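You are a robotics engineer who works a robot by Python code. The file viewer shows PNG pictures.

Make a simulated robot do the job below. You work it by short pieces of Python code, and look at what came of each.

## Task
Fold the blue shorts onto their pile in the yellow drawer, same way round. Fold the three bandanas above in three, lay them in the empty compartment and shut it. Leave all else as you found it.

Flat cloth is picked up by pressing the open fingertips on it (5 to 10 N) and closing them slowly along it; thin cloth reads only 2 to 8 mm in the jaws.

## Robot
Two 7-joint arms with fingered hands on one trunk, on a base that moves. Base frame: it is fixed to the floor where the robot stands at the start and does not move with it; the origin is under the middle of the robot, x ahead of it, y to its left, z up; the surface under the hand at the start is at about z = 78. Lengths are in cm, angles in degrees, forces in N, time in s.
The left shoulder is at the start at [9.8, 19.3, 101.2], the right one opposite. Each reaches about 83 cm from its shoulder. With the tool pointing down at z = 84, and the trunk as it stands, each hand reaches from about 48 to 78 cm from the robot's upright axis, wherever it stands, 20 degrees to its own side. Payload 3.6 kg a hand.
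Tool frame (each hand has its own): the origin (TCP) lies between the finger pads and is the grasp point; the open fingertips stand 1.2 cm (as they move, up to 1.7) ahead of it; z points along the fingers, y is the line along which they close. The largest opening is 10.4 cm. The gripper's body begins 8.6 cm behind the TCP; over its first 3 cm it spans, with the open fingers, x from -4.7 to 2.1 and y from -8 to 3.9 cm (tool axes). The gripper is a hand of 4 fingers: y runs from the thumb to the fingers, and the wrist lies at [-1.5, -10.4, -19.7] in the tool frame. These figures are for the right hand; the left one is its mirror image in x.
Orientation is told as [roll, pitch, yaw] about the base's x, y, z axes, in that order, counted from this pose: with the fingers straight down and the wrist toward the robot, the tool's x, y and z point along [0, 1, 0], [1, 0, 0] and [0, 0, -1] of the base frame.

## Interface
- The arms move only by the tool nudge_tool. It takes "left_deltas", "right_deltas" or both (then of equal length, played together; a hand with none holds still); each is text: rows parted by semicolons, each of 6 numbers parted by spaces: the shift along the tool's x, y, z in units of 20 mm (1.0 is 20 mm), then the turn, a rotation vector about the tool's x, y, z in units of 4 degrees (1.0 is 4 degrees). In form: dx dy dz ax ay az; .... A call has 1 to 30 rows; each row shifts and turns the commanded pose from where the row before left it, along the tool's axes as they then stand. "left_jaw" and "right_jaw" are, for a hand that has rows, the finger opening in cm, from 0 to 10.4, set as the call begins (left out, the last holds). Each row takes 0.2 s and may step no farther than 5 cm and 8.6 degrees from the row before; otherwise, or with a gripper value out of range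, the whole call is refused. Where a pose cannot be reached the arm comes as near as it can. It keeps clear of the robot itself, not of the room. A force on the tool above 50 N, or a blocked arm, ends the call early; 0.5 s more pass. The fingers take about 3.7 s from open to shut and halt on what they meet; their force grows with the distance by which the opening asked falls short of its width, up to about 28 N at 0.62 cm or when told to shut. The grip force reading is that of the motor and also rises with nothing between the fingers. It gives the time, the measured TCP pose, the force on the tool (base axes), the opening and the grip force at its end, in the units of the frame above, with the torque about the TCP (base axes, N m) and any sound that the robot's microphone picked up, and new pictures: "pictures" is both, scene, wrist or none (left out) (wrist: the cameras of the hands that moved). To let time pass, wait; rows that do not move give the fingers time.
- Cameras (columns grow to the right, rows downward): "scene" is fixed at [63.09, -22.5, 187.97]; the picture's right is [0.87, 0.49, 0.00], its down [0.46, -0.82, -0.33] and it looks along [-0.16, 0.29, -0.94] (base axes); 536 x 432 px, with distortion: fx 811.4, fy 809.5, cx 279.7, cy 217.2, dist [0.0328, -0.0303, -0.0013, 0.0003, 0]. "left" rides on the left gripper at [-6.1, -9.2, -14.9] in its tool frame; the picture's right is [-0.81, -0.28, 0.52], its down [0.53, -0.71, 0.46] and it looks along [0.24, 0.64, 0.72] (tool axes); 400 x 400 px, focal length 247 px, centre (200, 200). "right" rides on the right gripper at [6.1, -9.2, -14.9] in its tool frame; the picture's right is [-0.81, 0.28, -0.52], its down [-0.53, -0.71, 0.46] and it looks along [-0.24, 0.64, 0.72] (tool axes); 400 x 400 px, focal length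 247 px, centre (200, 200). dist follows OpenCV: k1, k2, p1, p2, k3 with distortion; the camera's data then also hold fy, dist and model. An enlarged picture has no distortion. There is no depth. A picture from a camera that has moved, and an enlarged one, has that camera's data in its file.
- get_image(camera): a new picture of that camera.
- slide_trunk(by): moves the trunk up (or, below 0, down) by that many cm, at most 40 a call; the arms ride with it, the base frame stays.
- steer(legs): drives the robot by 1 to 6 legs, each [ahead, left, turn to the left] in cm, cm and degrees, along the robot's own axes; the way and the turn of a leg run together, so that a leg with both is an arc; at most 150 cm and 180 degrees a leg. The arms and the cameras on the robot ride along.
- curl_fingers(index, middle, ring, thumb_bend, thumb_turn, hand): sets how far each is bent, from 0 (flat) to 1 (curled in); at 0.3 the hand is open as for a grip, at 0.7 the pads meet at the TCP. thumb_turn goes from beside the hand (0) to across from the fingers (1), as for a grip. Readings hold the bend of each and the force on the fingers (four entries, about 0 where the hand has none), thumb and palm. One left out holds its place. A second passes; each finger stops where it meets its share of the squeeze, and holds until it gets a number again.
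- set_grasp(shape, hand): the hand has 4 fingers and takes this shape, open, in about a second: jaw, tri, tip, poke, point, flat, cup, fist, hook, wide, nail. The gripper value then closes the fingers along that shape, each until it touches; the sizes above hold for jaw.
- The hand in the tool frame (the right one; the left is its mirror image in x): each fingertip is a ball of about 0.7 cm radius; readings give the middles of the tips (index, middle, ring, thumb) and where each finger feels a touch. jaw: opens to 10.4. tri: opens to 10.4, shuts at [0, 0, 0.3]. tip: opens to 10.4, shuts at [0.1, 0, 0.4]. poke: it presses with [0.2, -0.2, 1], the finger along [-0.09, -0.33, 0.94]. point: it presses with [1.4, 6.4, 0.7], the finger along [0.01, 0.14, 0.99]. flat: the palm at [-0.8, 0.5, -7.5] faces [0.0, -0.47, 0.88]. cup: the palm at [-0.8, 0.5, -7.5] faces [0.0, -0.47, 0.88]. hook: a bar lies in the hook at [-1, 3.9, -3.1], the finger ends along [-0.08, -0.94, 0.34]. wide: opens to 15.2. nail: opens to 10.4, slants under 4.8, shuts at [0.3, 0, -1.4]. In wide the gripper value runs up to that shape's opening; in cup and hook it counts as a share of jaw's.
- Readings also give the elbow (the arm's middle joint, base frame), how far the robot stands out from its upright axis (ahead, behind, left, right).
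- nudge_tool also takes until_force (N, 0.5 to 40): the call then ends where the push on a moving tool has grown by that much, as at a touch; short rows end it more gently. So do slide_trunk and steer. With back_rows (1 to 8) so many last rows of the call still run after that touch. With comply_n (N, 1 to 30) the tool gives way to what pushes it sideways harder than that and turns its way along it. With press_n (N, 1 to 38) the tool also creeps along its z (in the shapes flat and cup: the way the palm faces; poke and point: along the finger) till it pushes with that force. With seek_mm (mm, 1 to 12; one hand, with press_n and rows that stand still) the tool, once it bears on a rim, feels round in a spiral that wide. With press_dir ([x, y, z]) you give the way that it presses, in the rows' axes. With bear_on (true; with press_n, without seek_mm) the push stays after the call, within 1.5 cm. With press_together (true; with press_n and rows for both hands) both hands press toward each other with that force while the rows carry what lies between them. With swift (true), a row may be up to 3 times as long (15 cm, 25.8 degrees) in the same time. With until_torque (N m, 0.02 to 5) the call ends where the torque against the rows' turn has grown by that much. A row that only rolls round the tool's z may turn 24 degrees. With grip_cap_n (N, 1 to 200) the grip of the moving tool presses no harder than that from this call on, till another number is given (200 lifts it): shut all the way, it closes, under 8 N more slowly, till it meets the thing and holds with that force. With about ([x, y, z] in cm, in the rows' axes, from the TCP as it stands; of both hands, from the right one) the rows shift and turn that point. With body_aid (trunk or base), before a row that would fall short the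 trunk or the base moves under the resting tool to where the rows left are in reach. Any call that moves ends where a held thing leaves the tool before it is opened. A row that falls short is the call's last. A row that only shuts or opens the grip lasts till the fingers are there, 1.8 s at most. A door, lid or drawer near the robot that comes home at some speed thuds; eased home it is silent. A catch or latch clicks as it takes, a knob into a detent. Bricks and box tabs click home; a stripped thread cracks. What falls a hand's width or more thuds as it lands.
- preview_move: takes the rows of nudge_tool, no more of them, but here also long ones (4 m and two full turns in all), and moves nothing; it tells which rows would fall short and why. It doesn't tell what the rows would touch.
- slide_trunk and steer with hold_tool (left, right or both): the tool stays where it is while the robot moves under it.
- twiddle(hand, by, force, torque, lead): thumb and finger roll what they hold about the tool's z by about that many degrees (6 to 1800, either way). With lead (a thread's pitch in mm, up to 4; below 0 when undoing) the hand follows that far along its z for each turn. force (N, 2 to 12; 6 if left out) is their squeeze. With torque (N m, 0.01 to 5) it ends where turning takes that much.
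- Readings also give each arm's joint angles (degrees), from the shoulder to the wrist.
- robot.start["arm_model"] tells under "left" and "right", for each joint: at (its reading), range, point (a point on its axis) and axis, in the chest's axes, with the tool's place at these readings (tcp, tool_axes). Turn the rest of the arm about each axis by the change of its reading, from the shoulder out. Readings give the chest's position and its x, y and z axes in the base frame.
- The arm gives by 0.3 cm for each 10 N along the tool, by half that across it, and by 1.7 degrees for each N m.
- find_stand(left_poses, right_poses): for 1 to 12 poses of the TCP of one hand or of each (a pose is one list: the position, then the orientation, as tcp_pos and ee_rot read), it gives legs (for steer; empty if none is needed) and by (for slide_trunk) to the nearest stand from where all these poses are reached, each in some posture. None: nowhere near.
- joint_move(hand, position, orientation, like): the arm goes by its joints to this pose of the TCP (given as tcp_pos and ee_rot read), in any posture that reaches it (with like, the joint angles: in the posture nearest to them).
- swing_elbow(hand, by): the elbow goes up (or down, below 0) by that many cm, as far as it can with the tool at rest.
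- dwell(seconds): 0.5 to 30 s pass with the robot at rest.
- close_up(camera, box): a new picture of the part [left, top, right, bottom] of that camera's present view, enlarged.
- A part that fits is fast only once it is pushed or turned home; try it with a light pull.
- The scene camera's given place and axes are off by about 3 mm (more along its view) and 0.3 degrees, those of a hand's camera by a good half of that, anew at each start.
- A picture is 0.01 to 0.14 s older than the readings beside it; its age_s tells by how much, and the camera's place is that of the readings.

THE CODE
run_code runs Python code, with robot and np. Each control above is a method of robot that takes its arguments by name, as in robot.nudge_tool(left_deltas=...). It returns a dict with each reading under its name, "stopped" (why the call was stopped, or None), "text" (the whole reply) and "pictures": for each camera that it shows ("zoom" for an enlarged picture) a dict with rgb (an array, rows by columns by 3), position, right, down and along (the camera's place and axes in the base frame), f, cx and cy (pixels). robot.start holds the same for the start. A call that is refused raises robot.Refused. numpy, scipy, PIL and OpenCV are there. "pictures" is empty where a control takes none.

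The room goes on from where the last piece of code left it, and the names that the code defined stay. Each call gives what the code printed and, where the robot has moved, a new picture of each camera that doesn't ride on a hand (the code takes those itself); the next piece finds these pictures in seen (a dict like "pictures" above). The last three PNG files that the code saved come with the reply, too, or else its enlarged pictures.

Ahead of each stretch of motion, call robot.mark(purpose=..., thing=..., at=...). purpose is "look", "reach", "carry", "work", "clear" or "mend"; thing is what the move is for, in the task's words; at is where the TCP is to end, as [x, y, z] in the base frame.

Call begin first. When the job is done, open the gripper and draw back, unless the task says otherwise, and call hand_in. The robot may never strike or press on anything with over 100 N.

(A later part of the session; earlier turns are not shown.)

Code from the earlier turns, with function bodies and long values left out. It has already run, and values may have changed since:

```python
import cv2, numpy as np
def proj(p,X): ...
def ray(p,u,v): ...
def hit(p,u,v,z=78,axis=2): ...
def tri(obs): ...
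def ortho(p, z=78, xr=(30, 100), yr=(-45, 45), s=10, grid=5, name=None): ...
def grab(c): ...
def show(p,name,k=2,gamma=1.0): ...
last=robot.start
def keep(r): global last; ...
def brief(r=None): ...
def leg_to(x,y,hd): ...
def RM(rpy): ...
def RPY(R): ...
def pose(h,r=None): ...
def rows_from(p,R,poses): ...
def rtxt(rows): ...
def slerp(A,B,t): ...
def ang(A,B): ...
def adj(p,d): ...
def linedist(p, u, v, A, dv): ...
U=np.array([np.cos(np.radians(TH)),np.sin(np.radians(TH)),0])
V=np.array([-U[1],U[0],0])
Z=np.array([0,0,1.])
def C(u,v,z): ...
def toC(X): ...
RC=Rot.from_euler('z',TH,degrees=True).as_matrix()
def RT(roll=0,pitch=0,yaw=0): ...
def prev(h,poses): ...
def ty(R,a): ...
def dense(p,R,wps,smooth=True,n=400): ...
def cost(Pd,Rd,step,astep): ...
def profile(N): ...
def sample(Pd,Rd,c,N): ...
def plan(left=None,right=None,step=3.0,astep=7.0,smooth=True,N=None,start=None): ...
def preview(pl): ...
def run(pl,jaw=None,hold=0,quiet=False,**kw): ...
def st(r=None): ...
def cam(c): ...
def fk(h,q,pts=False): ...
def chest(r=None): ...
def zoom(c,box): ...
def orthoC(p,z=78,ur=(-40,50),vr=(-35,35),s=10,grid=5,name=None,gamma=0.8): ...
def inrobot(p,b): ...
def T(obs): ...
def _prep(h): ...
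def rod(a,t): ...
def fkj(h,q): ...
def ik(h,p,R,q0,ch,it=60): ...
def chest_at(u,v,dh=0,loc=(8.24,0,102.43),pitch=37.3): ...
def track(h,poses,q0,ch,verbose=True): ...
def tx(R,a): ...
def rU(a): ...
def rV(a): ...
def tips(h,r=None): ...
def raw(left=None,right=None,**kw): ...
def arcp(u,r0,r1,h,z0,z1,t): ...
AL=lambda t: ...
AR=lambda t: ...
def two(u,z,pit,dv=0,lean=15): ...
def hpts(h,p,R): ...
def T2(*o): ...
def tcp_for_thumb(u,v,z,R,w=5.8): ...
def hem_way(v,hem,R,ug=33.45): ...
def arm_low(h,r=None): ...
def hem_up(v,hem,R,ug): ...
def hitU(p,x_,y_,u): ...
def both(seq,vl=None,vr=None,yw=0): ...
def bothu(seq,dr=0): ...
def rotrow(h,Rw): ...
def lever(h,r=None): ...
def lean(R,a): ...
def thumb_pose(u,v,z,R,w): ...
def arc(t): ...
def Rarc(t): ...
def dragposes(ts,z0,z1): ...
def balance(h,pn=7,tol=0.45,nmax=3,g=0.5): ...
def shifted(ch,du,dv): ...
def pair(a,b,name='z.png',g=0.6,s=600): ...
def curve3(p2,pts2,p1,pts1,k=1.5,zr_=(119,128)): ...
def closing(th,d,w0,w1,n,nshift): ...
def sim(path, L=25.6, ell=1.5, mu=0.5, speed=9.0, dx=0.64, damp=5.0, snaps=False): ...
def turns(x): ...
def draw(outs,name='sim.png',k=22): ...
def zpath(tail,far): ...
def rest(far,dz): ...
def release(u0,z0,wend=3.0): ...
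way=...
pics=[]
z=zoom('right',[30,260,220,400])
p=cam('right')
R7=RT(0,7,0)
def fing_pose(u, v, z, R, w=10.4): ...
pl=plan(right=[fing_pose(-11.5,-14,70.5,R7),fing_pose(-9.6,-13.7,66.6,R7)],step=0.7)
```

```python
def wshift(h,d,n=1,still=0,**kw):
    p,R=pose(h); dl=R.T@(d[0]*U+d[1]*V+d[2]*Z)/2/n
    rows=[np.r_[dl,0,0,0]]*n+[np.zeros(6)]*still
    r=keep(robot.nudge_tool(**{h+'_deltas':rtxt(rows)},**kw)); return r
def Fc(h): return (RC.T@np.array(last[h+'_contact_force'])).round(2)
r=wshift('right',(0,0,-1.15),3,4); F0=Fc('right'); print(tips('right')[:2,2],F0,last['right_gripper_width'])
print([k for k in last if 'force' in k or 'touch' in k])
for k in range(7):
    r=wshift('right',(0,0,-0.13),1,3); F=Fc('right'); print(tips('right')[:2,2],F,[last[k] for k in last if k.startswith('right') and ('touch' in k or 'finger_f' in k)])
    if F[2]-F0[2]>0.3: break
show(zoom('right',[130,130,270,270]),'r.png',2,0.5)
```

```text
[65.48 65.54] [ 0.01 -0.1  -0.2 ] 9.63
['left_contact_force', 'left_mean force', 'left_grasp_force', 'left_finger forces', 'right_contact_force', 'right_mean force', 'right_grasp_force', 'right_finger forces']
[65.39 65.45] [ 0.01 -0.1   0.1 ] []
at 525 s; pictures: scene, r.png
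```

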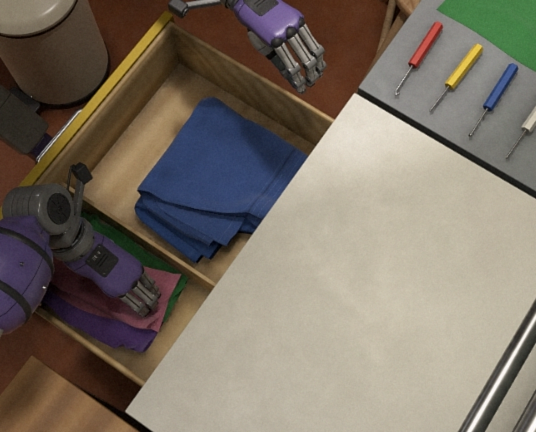

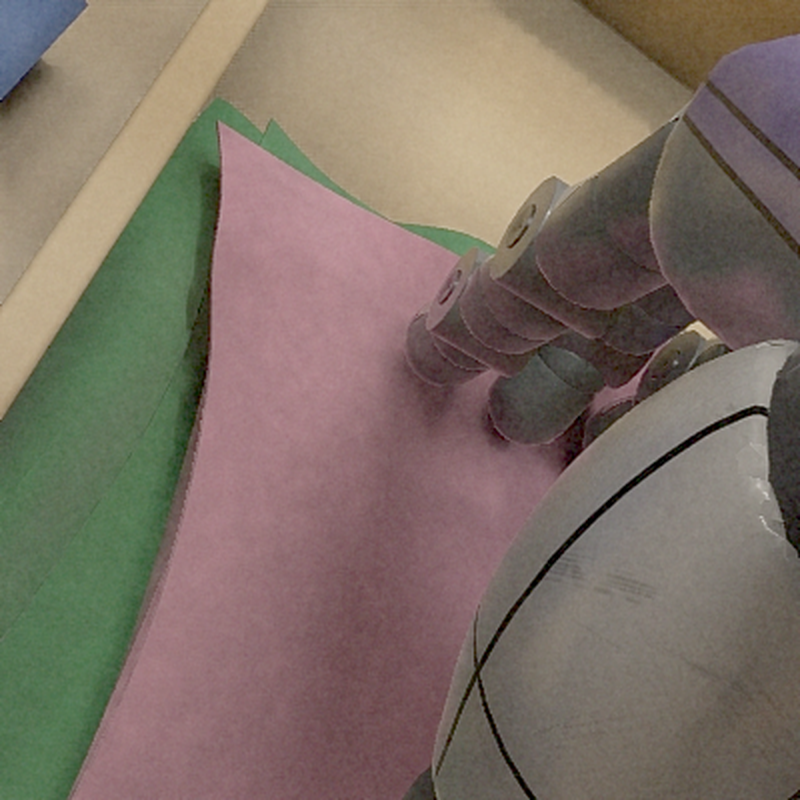

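```python
print(last['right_mean force'],last['right_finger forces'])
print([l for l in last['text'].split('\n') if l.startswith('right')])
```

```text
[-0.17, -0.06, 0.17] [0.1, 0.0, 0.1, 0.0, 0.0, 0.0]
['right_tcp_pos: [25.95, -6.04, 66.45]', 'right_ee_rot: [-0.2, 7.1, -4.7]', 'right_contact_force: [0.0, -0.1, 0.1]', 'right_mean force: [-0.17, -0.06, 0.17]', 'right_torque: [0.01, -0.01, 0.01]', 'right_gripper_width: 9.63', 'right_grasp_force: 0.1', 'right_shape: jaw', 'right_bend: [0.3, 0.3, 0.3, 0.33, 0.97]', 'right_finger forces: [0.1, 0.0, 0.1, 0.0, 0.0, 0.0]', 'right_fingertips: [[0.57, 5.89, 0.33], [-1.06, 5.86, 0.28], [-2.82, 5.98, 0.07], [-0.01, -5.94, 0.18]]', 'right_joint angles: [99.8, 25.6, -118.3, 121.2, 22.4, -82.5, 114.4]', 'right_elbow: [21.8, -33.3, 98.3]', "right joints allow a turn about the tool's z of: [80.0, -80.0]"]
at 525 s; pictures: none, as the robot has not moved
```

```python
robot.mark(purpose='mend',thing='pink bandana',at=list(fing_pose(-1.4,-15.3,64.5,R7)[0]))
r=wshift('right',(2.0,-0.6,0),5,3); print(tips('right')[:3],last['right_mean force'])
a=orthoC(zoom('scene',[0,190,230,400]),64.4,(-33,0),(-24,-5),26,grid=2,name='o.png',gamma=0.5)
show(cam('right'),'r.png',2,0.5)
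```

```text
[[ -7.6  -12.62  65.42]
 [ -7.62 -14.25  65.48]
 [ -7.48 -16.01  65.68]] [0.09, -0.08, -0.03]
at 528 s; pictures: scene, o.png, r.png
```

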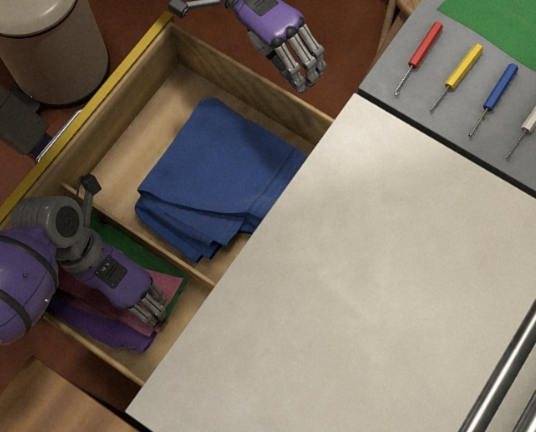

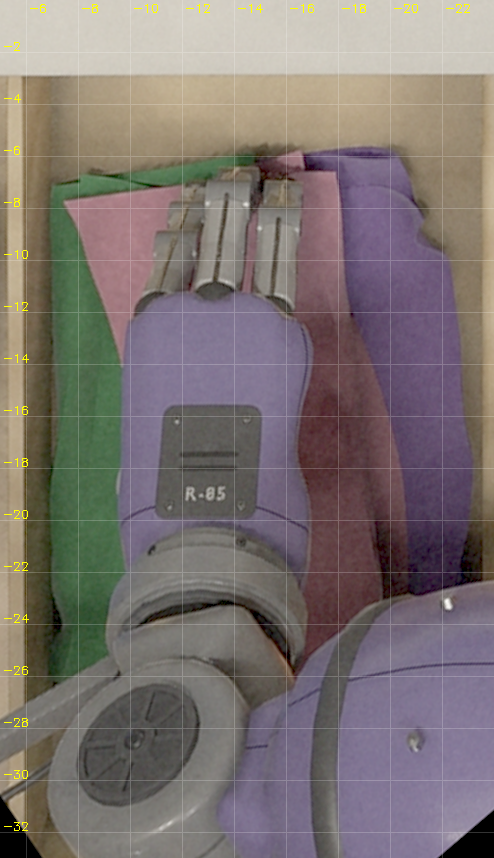

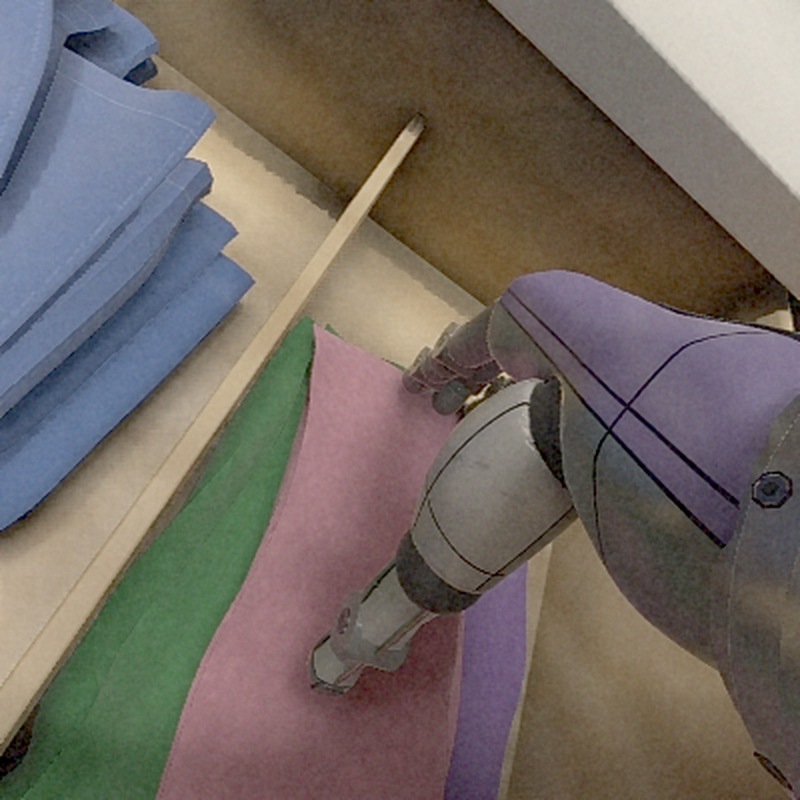

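```python
for k in range(5):
    r=wshift('right',(0,0,-0.17),1,3); F=last['right_mean force']; print(tips('right')[:2,2],F,last['right_finger forces'])
    if F[2]>0.55: break
r=wshift('right',(1.3,-0.3,-0.05),4,3); print(tips('right')[:3],last['right_mean force'])
a=orthoC(zoom('scene',[0,190,230,400]),64.4,(-33,0),(-24,-5),26,grid=2,name='o.png',gamma=0.5)
show(zoom('right',[120,120,280,280]),'r.png',2,0.5)
```

```text
[65.2  65.26] [-0.16, -0.04, -0.11] [0.1, 0.0, 0.1, 0.1, 0.0, 0.0]
[65.03 65.09] [-0.12, -0.07, -0.23] [0.0, 0.0, 0.1, 0.0, 0.1, 0.1]
[64.9  64.96] [0.04, -0.08, -0.01] [0.0, 0.0, 0.0, 0.0, 0.1, 0.0]
[64.71 64.77] [-0.11, 0.24, 0.4] [0.1, 0.0, 0.0, 0.0, 0.0, 0.1]
[64.58 64.49] [-0.12, 0.08, 1.32] [0.1, 0.1, 0.0, 0.0, 0.0, 0.0]
[[ -6.31 -12.89  64.51]
 [ -6.36 -14.51  64.42]
 [ -6.19 -16.28  64.77]] [-0.08, 0.02, -0.31]
at 537 s; pictures: scene, o.png, r.png
```

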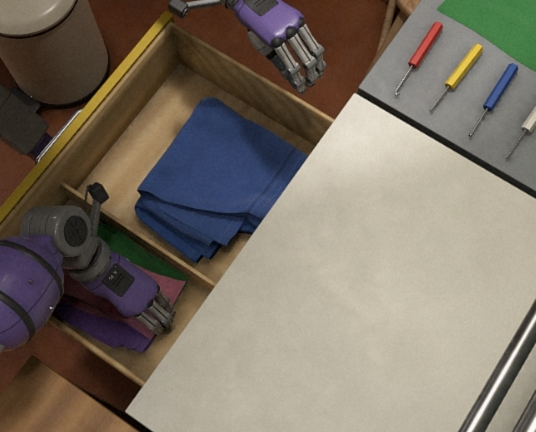

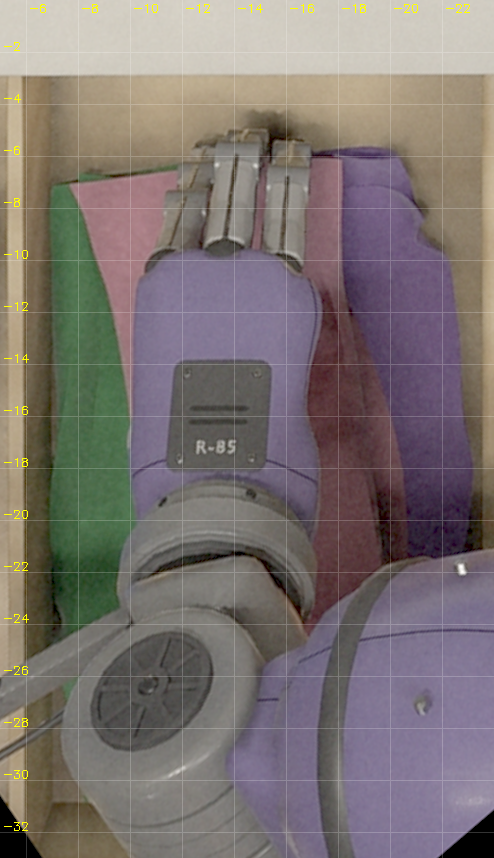

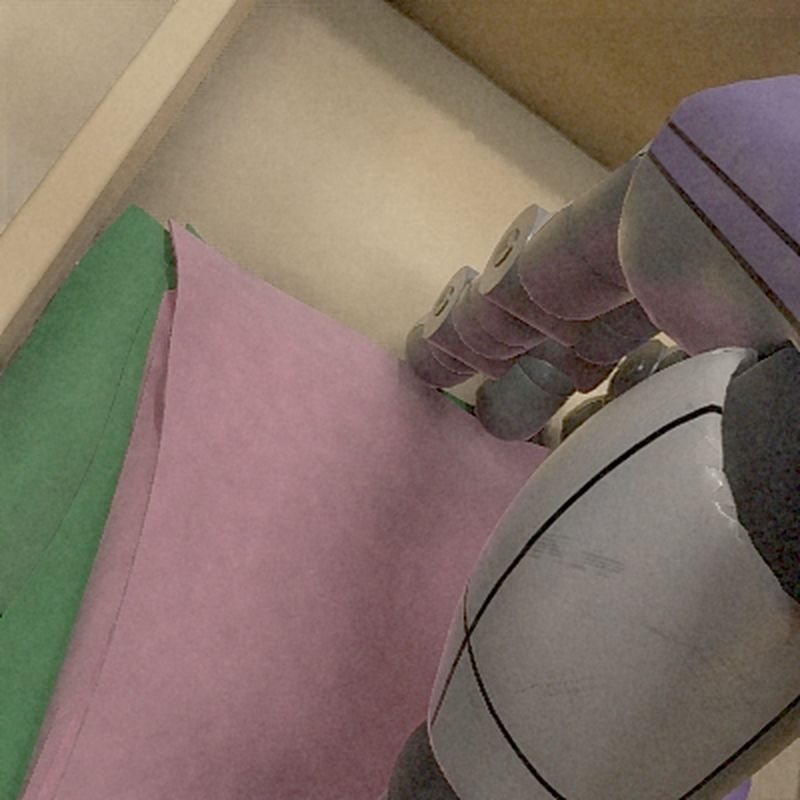

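```python
pl=plan(right=[fing_pose(-6.6,-14.6,65.9,R7),fing_pose(-9.2,-14.8,66.1,R7),fing_pose(-9.7,-14.8,65.2,R7)],step=0.9)
r=run(pl,quiet=True)
r=wshift('right',(0,0,64.7-tips('right')[1,2]),2,3);print(tips('right')[:3],last['right_mean force'])
r=wshift('right',(2.2,-0.2,-0.1),6,3); print(tips('right')[:3],last['right_mean force'])
a=orthoC(zoom('scene',[0,190,230,400]),64.4,(-33,0),(-24,-5),26,grid=2,name='o.png',gamma=0.5)
show(cam('right'),'r.png',2,0.5)
```

```text
>> right joints allow a turn about the tool's z of: [80.0, -80.0] | stops so far: 1
[[ -9.74 -13.16  64.84]
 [ -9.79 -14.78  64.74]
 [ -9.72 -16.54  65.08]] [-0.41, -0.11, 1.02]
[[ -7.51 -13.33  64.75]
 [ -7.55 -14.94  64.64]
 [ -7.35 -16.75  65.01]] [-0.12, -0.06, -0.3]
at 545 s; pictures: scene, o.png, r.png
```

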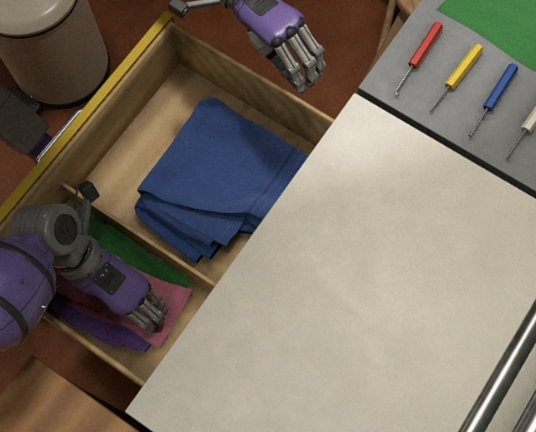

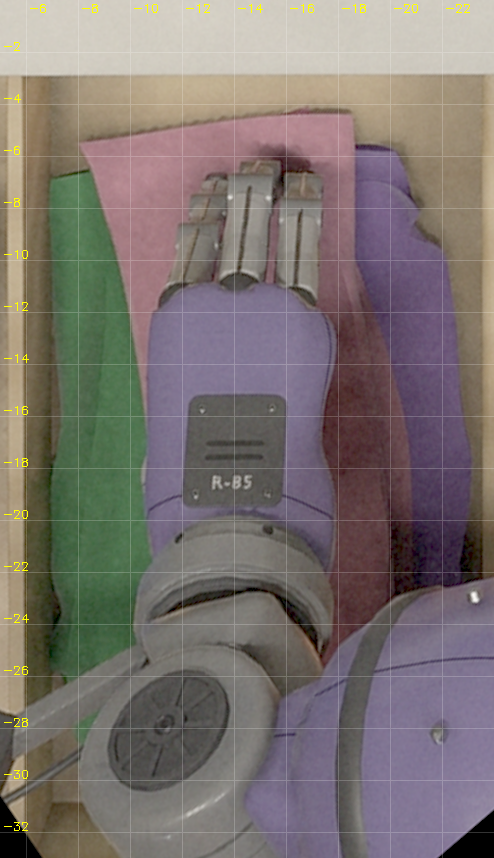

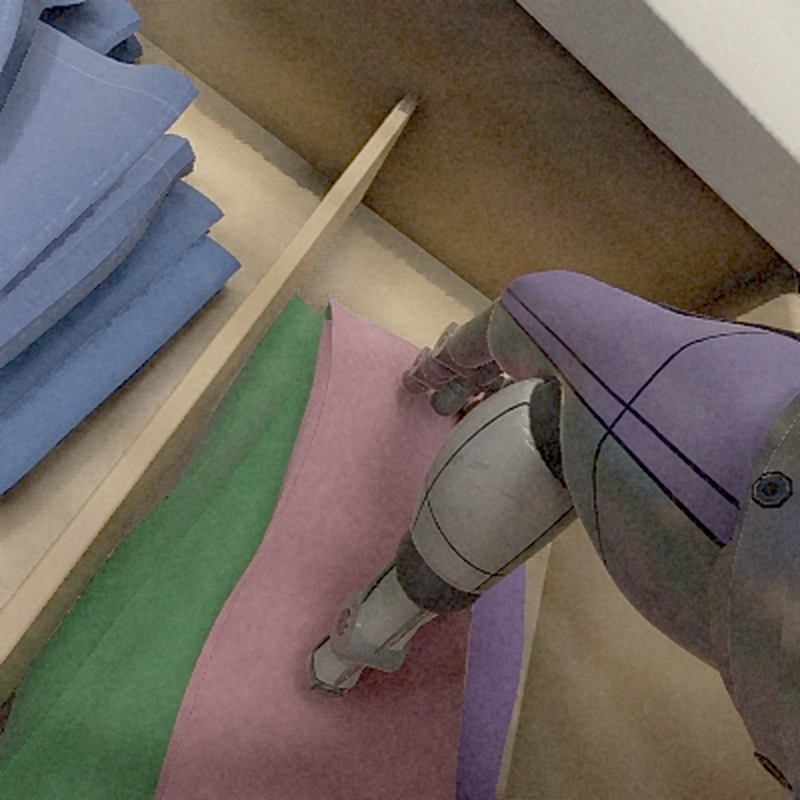

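```python
r=wshift('right',(0,0,-0.2),1,2);print(tips('right')[:3],last['right_mean force'])
r=wshift('right',(1.8,-0.2,-0.2),9,2,press_n=1.3); print(tips('right')[:3],last['right_mean force'],r['stopped'])
a=orthoC(zoom('scene',[0,190,230,400]),64.4,(-33,0),(-24,-5),26,grid=2,name='o.png',gamma=0.5)
show(cam('right'),'r.png',2,0.5)
```

```text
[[ -7.48 -13.33  64.57]
 [ -7.53 -14.95  64.47]
 [ -7.32 -16.75  64.84]] [0.1, 0.0, 0.67]
[[ -5.77 -13.47  64.24]
 [ -5.82 -15.09  64.14]
 [ -5.62 -16.9   64.51]] [-0.6, 0.0, 1.43] None
at 551 s; pictures: scene, o.png, r.png
```

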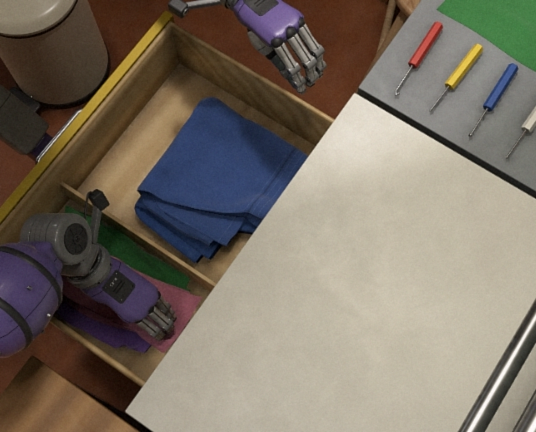

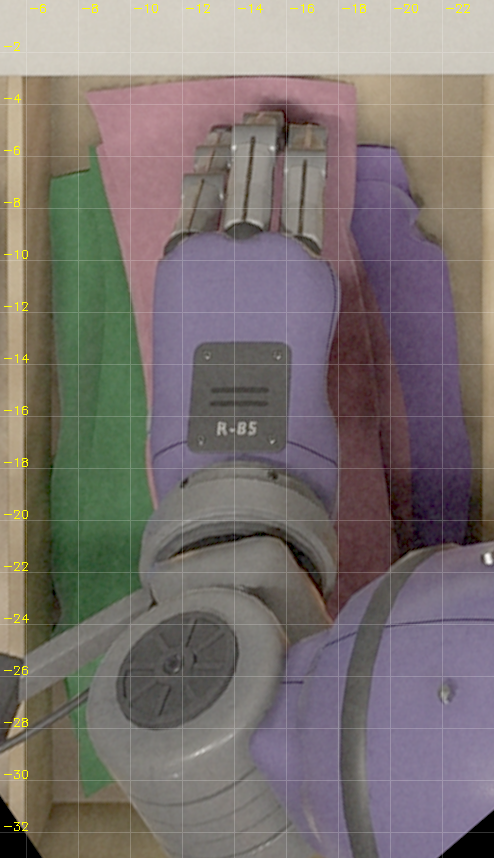

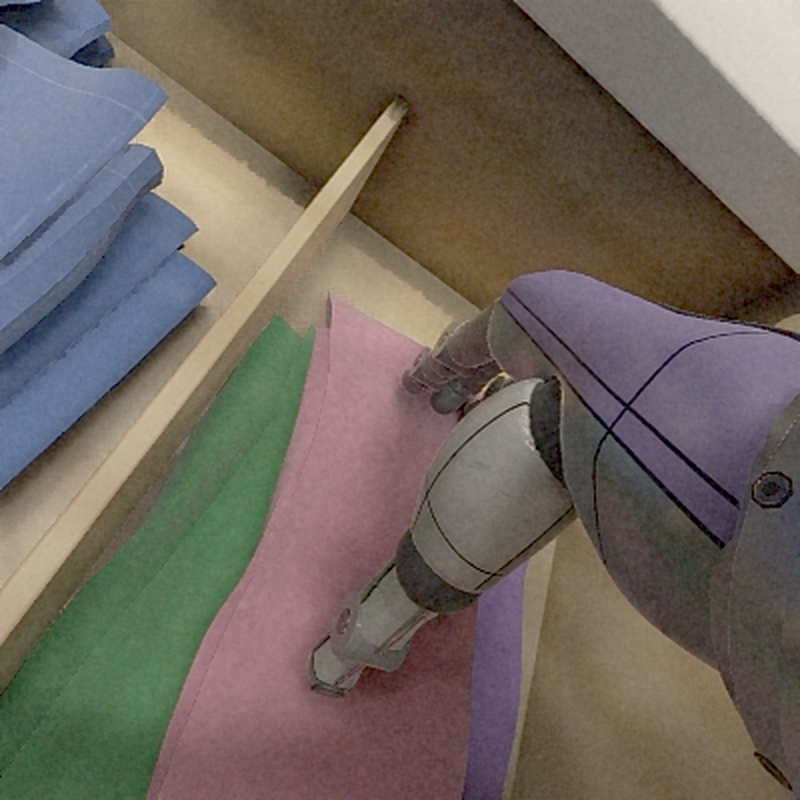

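```python
r=wshift('right',(3.0,-0.3,-0.1),12,2,press_n=1.5); print(tips('right')[:3],last['right_mean force'],r['stopped'])
a=orthoC(zoom('scene',[0,190,230,400]),64.4,(-33,0),(-24,-5),26,grid=2,name='o.png',gamma=0.5)
show(cam('right'),'r.png',2,0.5)
```

```text
[[ -2.67 -13.75  64.23]
 [ -2.71 -15.37  64.13]
 [ -2.51 -17.17  64.5 ]] [-1.01, 0.05, 3.03] None
at 556 s; pictures: scene, o.png, r.png
```

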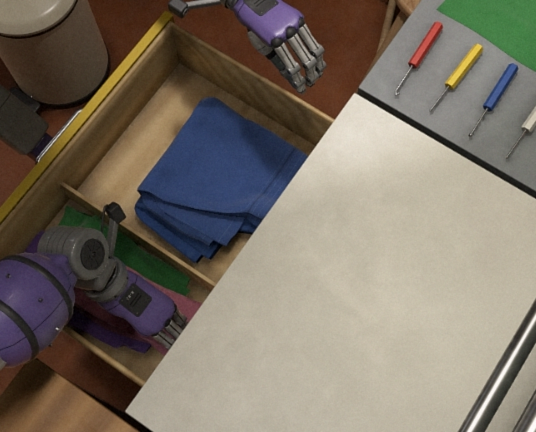

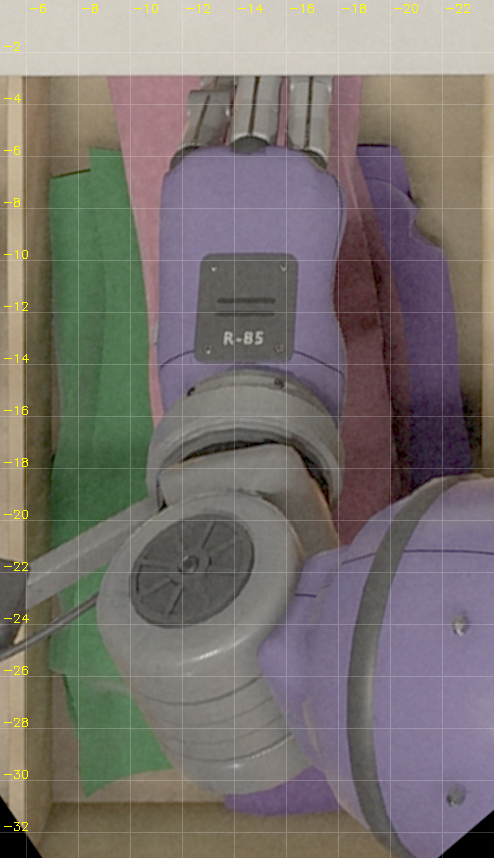

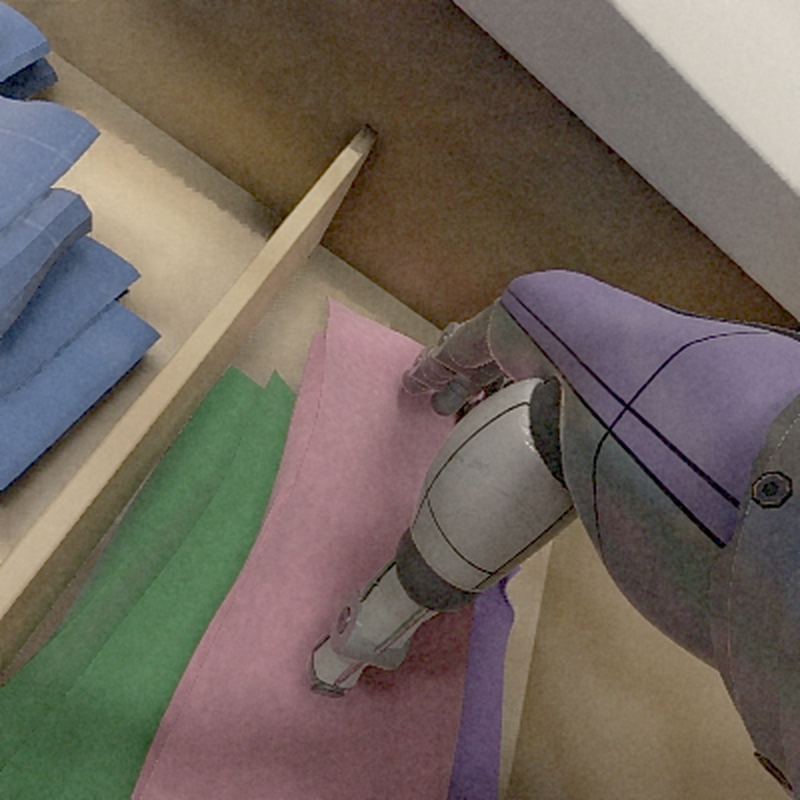

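```python
p0=toC(pose('right')[0]);print(p0)
way=[(C(p0[0]-0.5,p0[1],p0[2]+2),R7),(C(-10.5,-15,73),RT(0,3,0)),(C(-9,-18,82),RT(0,-5,0)),(C(-2,-27,87),RT(0,-15,0)),(C(2,-33,88),RT(0,-20,0))]
pl=plan(right=way,step=2.5,astep=5)
t=preview(pl);print(t)
if 'every row' in t:
    robot.mark(purpose='clear',thing='pink bandana',at=list(way[-1][0]))
    r=run(pl)
    orthoC(zoom('scene',[0,190,230,400]),64.4,(-33,0),(-24,-5),26,grid=2,name='o.png',gamma=0.5)
    show(zoom('scene',[0,190,230,400]),'s.png',2,0.5)
```

```text
[ -8.47492671 -14.32258417  65.27      ]
every row is in reach
t 560.7 base [-10.35, -0.18, -4.4] trunk [-33.8, 19.8] stopped: None
  left uvz [-5.98 21.94 84.95] rpy [ -0.2 -45.2 -14.9] F [0.0, -0.1, -0.5] w 0.62 gf 0.2 q [76, 95, -91, 126, -76, -38, 148]
  right uvz [  2.08 -32.85  87.91] rpy [ -0.1 -20.    0.3] F [0.1, 0.2, -0.4] w 10.18 gf 0.2 q [128, 70, -113, 130, 20, -58, 87]
  >> right joints allow a turn about the tool's z of: [100.0, -40.0] | stops so far: 1
at 561 s; pictures: scene, o.png, s.png
```

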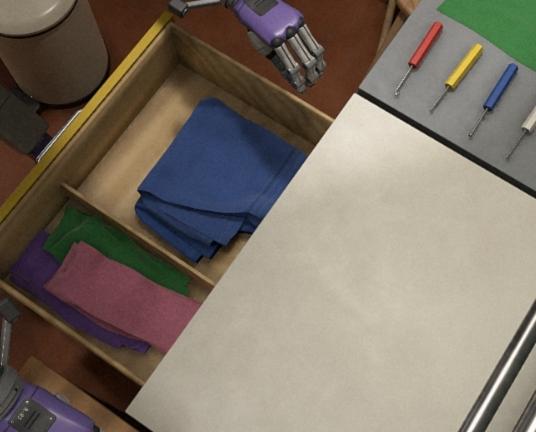

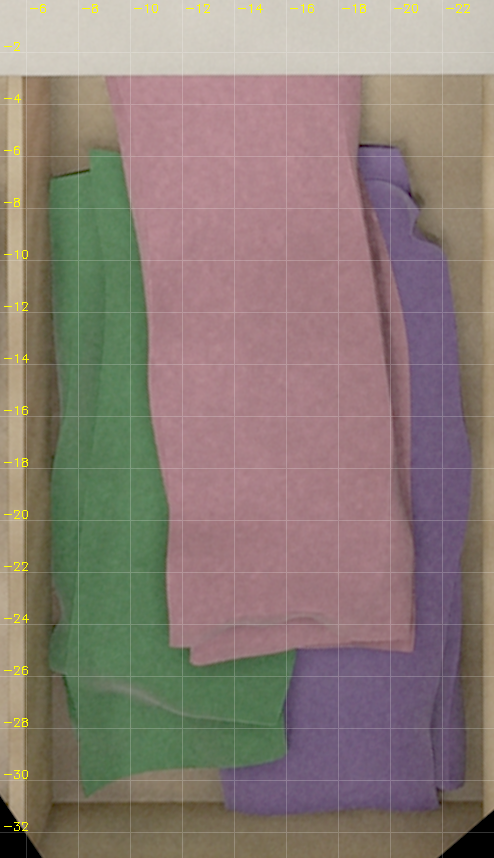

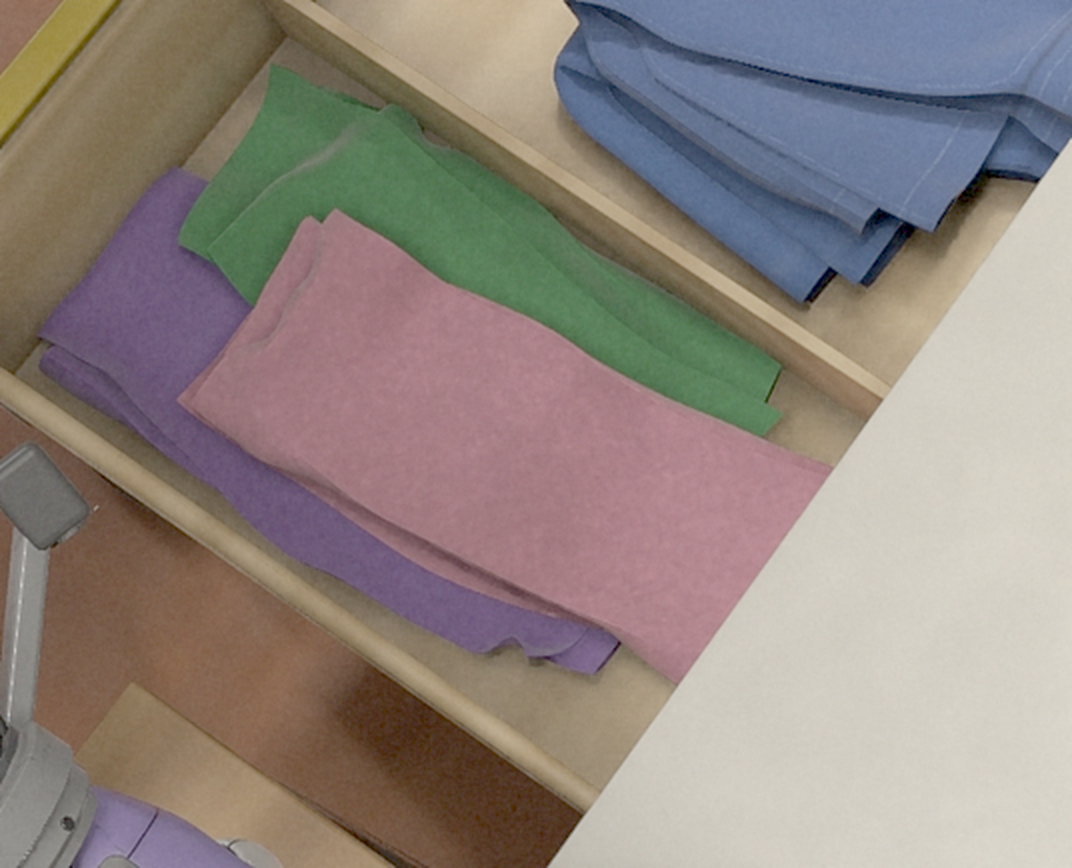

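```python
show(zoom('scene',[20,190,120,290]),'s.png',1,0.45)
show(zoom('scene',[110,70,340,290]),'s2.png',1,0.5)
show(cam('right'),'r.png',2,0.5)
```

```text
at 561 s; pictures: s.png, s2.png, r.png
```

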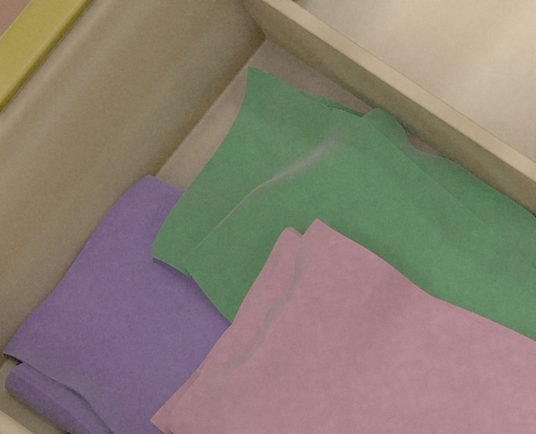

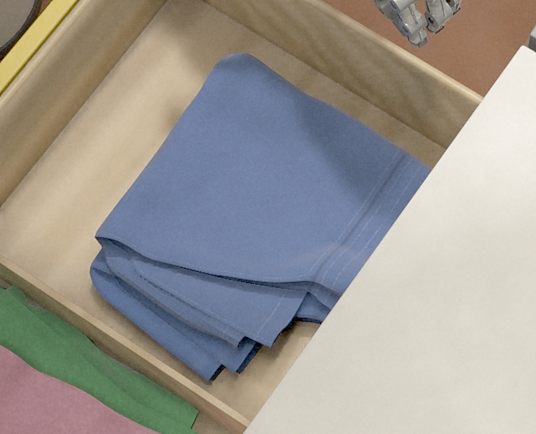

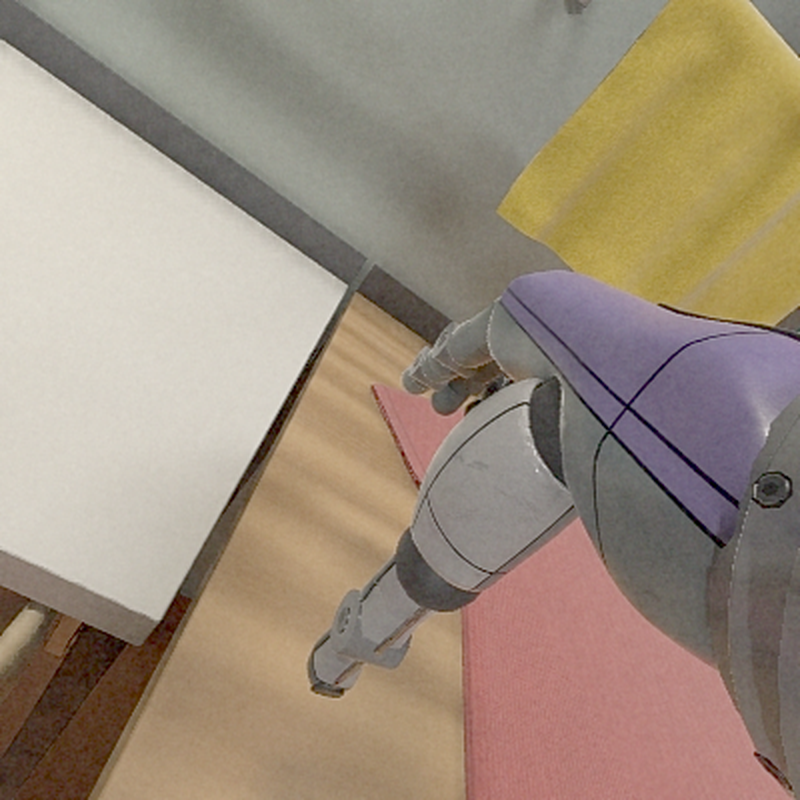

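```python
Rp=RT(0,-60,-25)
way=[(C(-20,26,82.5),RT(0,-52,-25)),(C(-33,20,81),RT(0,-58,-30)),(C(-39,14,77),RT(0,-60,-30)),(C(-38,11,69.5),Rp)]
pl=plan(left=way,step=3,astep=6)
print(len(pl['left']),preview(pl))
push=[(C(u,10.5,69.3),Rp) for u in np.linspace(-36,-1,12)]
print(prev('left',pl['left'][::2]+push))
print(last['left_elbow'],toC(np.array(last['left_elbow'])))
```

```text
18 every row is in reach
every row is in reach
left fingertips at the last pose, as now bent (base frame): [[42.7, 14.8, 69.9], [43.5, 16.2, 69.9], [44.1, 17.9, 70.2], [42.0, 15.9, 68.2]]
[1.6, 49.5, 110.7] [-44.28189556  40.7987981  110.7       ]
at 561 s; pictures: scene
```

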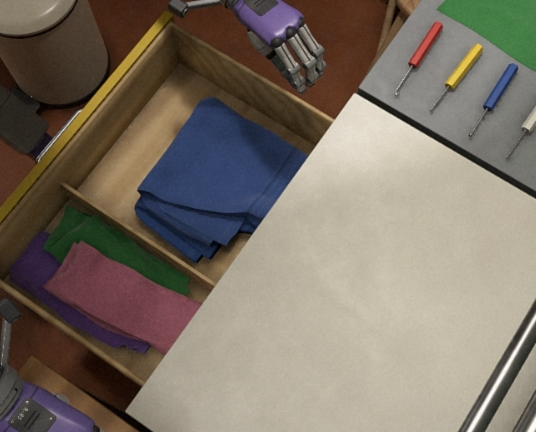

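```python
ch=chest(last)
out=track('left',pl['left'][::2]+[pl['left'][-1]]+push[::2],np.array(last['left_joint angles']),ch)
for p,R in pl['left'][4::2]+[pl['left'][-1]]:
    P=hpts('left',p,R); print(toC(p).round(1),'low pts',P[np.argsort(P[:,2])][:3].tolist())
print(hpts('left',*push[-1]))
```

```text
left [-7. 23. 85.] q [76, 97, -93, 125, -81, -40, 153] err 0.0 0.0 elb [-45.  41. 111.] wr [-27.  30.  91.]
   left [-12.  25.  84.] q [70, 101, -96, 122, -99, -49, 167] err 0.0 0.0 elb [-46.  41. 113.] wr [-32.  33.  89.]
   left [-17.  26.  83.] q [55, 103, -94, 118, -110, -64, 172] err 0.1 0.9 elb [-46.  41. 114.] wr [-37.  36.  87.]
   left [-23.  25.  82.] q [45, 102, -96, 116, -116, -78, 170] err 0.0 0.0 elb [-45.  41. 114.] wr [-42.  36.  86.]
   left [-28.  23.  82.] q [38, 99, -100, 116, -121, -88, 163] err 0.0 0.0 elb [-45.  41. 113.] wr [-47.  35.  84.]
   left [-33.  20.  81.] q [33, 93, -105, 116, -126, -94, 154] err 0.0 0.0 elb [-45.  41. 110.] wr [-51.  32.  83.]
   left [-37.  17.  79.] q [29, 85, -109, 113, -129, -98, 144] err 0.0 0.0 elb [-45.  40. 105.] wr [-56.  29.  80.]
   left [-39.  13.  75.] q [25, 73, -107, 108, -127, -99, 138] err 0.0 0.0 elb [-47.  39.  99.] wr [-58.  25.  76.]
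   left [-38.  11.  71.] q [21, 64, -100, 99, -124, -98, 139] err 0.0 0.0 elb [-48.  36.  95.] wr [-58.  22.  71.]
   left [-38.  11.  70.] q [18, 62, -96, 97, -124, -97, 140] err 0.0 0.0 elb [-49.  36.  94.] wr [-58.  22.  70.]
   left [-36.  10.  69.] q [19, 62, -93, 98, -123, -94, 141] err 0.0 0.0 elb [-48.  36.  94.] wr [-56.  21.  70.]
   left [-30.  10.  69.] q [28, 64, -93, 101, -118, -87, 143] err 0.0 0.0 elb [-46.  36.  95.] wr [-49.  21.  70.]
   left [-23.  10.  69.] q [37, 65, -93, 102, -113, -81, 146] err 0.0 0.0 elb [-43.  36.  95.] wr [-43.  21.  70.]
   left [-17.  10.  69.] q [46, 64, -94, 100, -108, -74, 150] err 0.0 0.0 elb [-41.  36.  95.] wr [-36.  21.  70.]
   left [-11.  10.  69.] q [55, 61, -94, 96, -104, -69, 153] err 0.0 0.0 elb [-38.  35.  94.] wr [-30.  21.  70.]
   left [-4. 10. 69.] q [63, 57, -96, 89, -101, -64, 158] err 0.0 0.0 elb [-35.  34.  94.] wr [-24.  21.  70.]
[-17.1  26.   82.9] low pts [[-23.5, 28.7, 80.8], [-26.1, 34.9, 82.2], [-28.8, 28.6, 82.2]]
[-22.8  25.4  82.2] low pts [[-28.9, 28.4, 79.8], [-31.3, 34.8, 80.9], [-34.2, 28.7, 80.9]]
[-28.1  23.1  81.7] low pts [[-34.0, 26.2, 79.0], [-36.1, 32.7, 80.0], [-39.3, 26.7, 80.0]]
[-33.  20.  81.] low pts [[-38.7, 23.3, 78.0], [-40.6, 29.9, 78.8], [-44.0, 24.0, 78.8]]
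[-37.3  16.6  79.3] low pts [[-42.9, 19.9, 76.2], [-44.9, 26.4, 76.8], [-48.3, 20.5, 76.8]]
[-38.9  13.   75.4] low pts [[-44.6, 16.1, 72.3], [-46.7, 22.6, 72.8], [-50.0, 16.7, 72.8]]
[-38.3  11.3  70.6] low pts [[-44.1, 14.1, 67.4], [-46.6, 20.4, 68.0], [-49.5, 14.3, 68.0]]
[-38.   11.   69.5] low pts [[-43.9, 13.7, 66.3], [-46.4, 20.1, 66.9], [-49.3, 13.9, 66.9]]
[[ -9.4  19.6  66.7]
 [-12.3  13.4  66.7]
 [-11.7  20.7  68.2]
 [-14.6  14.5  68.2]
 [ -4.   17.1  77. ]
 [ -6.9  10.9  77. ]
 [-19.4  12.4  68.8]
 [-20.5  21.3  70.1]
 [ -6.9  13.2  66.1]]
at 561 s; pictures: none, as the robot has not moved
```

```python
Rp=RT(0,-62,-15)
way=[(C(-20,26,83),RT(0,-52,-25)),(C(-33,20,81.5),RT(0,-58,-28)),(C(-39.3,14,77),RT(0,-60,-24)),(C(-38.5,11,70),RT(0,-62,-17)),(C(-36.8,10.5,68.2),Rp)]
pl=plan(left=way,step=3,astep=6)
t=preview(pl);print(t)
push=[(C(u,10.5,68.2),Rp) for u in np.linspace(-35,-1,10)]
print(prev('left',pl['left'][::2]+push))
if 'every row' in t:
    robot.mark(purpose='reach',thing='yellow drawer',at=list(way[-1][0]))
    r=run(pl)
    print(tips('left'))
    show(cam('left'),'l.png',2,0.6)
```

```text
every row is in reach
every row is in reach
left fingertips at the last pose, as now bent (base frame): [[42.8, 14.9, 68.9], [43.4, 16.5, 68.9], [43.7, 18.2, 69.1], [42.0, 15.9, 67.1]]
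t 565.0 base [-10.35, -0.18, -4.4] trunk [-33.8, 19.8] stopped: None
  left uvz [-36.79  10.58  68.16] rpy [  0.5 -62.  -15.5] F [-0.1, -0.4, 0.0] w 0.62 gf 0.1 q [20, 55, -98, 94, -117, -104, 136]
  right uvz [  2.09 -32.87  87.93] rpy [ -0.1 -20.    0.3] F [-0.2, -0.2, -0.5] w 10.18 gf 0.0 q [128, 70, -113, 130, 20, -58, 87]
  >> left joints allow a turn about the tool's z of: [120.0, -50.0] | stops so far: 1
[[-36.18   9.8   68.84]
 [-35.7   11.46  68.87]
 [-35.65  13.14  69.1 ]
 [-36.99  10.64  67.04]]
at 565 s; pictures: scene, l.png
```

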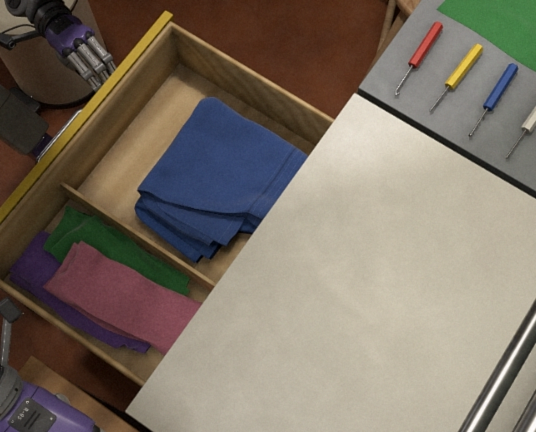

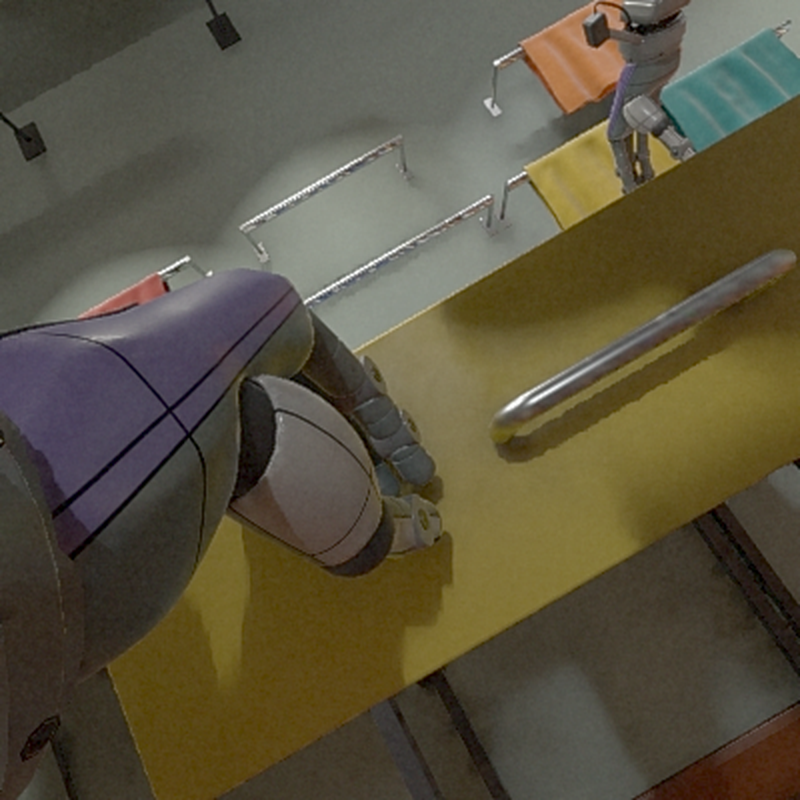

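```python
robot.mark(purpose='work',thing='yellow drawer',at=list(C(-1.8,10.5,68.2)))
d=np.array([0.4,0.4,0.4,0.5,0.7,0.9,1.1,1.3]+[1.45]*15+[1.3,1.1,0.9,0.7,0.5])
u0=toC(pose('left')[0])[0]; d*= (-5.0-u0)/d.sum()
ps=[(C(u,10.5,68.2),Rp) for u in u0+np.cumsum(d)]
r=run({'left':ps})
print(tips('left'),last['left_finger forces'])
show(cam('left'),'l.png',2,0.6)
```

```text
t 571.0 base [-10.35, -0.18, -4.4] trunk [-33.8, 19.8] stopped: None
  left uvz [-5.69 10.43 68.07] rpy [ -0.2 -61.9 -14.5] F [-14.3, 1.7, -0.3] w 0.66 gf 0.0 q [49, 52, -82, 90, -98, -68, 148]
  right uvz [  2.01 -32.86  87.96] rpy [ -0.1 -20.1   0.3] F [0.1, -0.3, -0.2] w 10.18 gf 0.1 q [128, 70, -113, 130, 20, -58, 87]
  >> left joints allow a turn about the tool's z of: [230.0, -240.0] | stops so far: 1
[[-5.08  9.66 68.75]
 [-4.6  11.32 68.77]
 [-4.57 13.   68.99]
 [-5.9  10.48 66.95]] [0.0, 2.2, 12.0, 0.1, 0.1, 0.0]
at 571 s; pictures: scene, l.png
```

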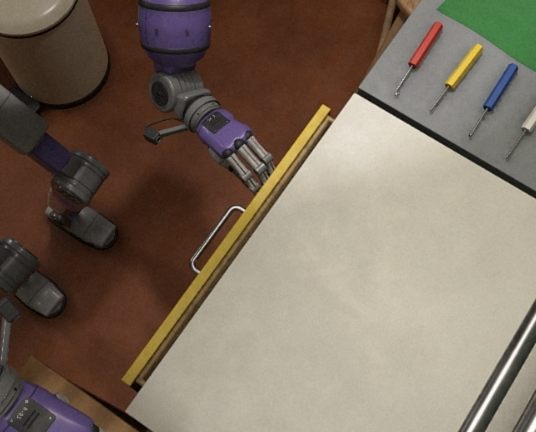

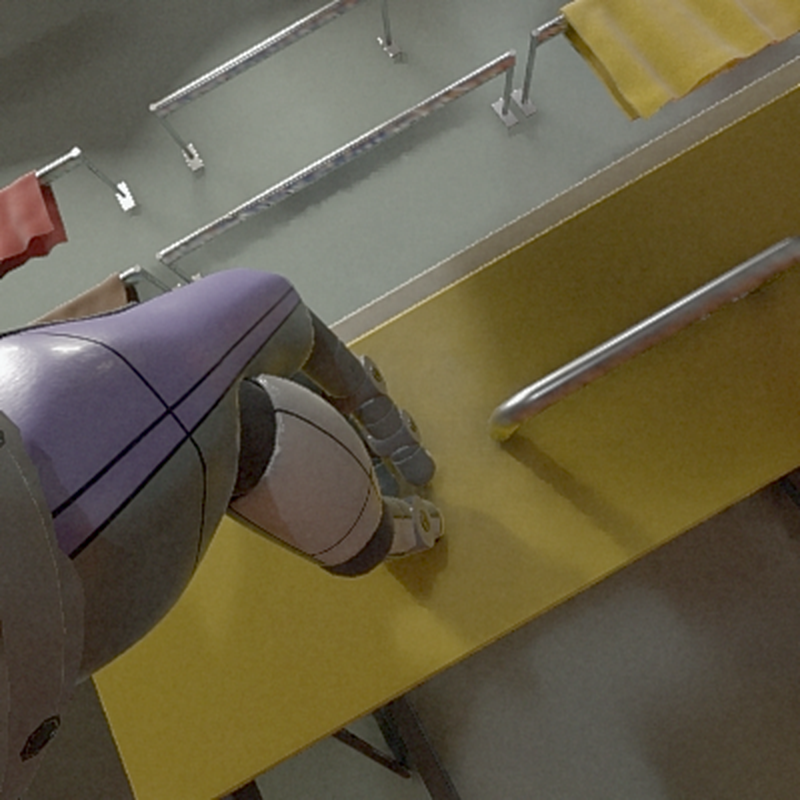

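```python
p,R=pose('left')
steps=[0.45]*6+[0.3]*3+[0.2]*10
rows=[np.r_[R.T@U*s/2,0,0,0] for s in steps]
r=raw(left=rows,until_force=9)
print(tips('left'),last['left_finger forces'])
show(cam('left'),'l.png',2,0.6)
```

```text
t 574.5 base [-10.34, -0.18, -4.4] trunk [-33.8, 19.9] stopped: stopped in row 15 (left hand): the force on the tool changed by as much as was asked; the commanded pose now lies on the row's line, as far along as the tool got
  left uvz [-2.   10.47 68.  ] rpy [ -0.1 -62.  -14.3] F [-9.9, 1.3, -1.6] w 0.74 gf 0.1 q [54, 50, -83, 85, -96, -65, 150]
  right uvz [  2.04 -32.87  87.95] rpy [ -0.1 -20.1   0.3] F [-0.1, -0.2, -0.2] w 10.18 gf 0.1 q [128, 70, -113, 130, 20, -58, 87]
  >> heard: thud | stopped in row 15 (left hand): the force on the tool changed by as much as was asked; the commanded pose now lies on the row's line, as far along as the tool got
[[-1.39  9.7  68.68]
 [-0.91 11.32 68.83]
 [-0.65 12.95 69.03]
 [-2.21 10.52 66.88]] [0.1, 0.1, 9.9, 0.0, 0.0, 0.1]
at 574 s; pictures: scene, l.png
```

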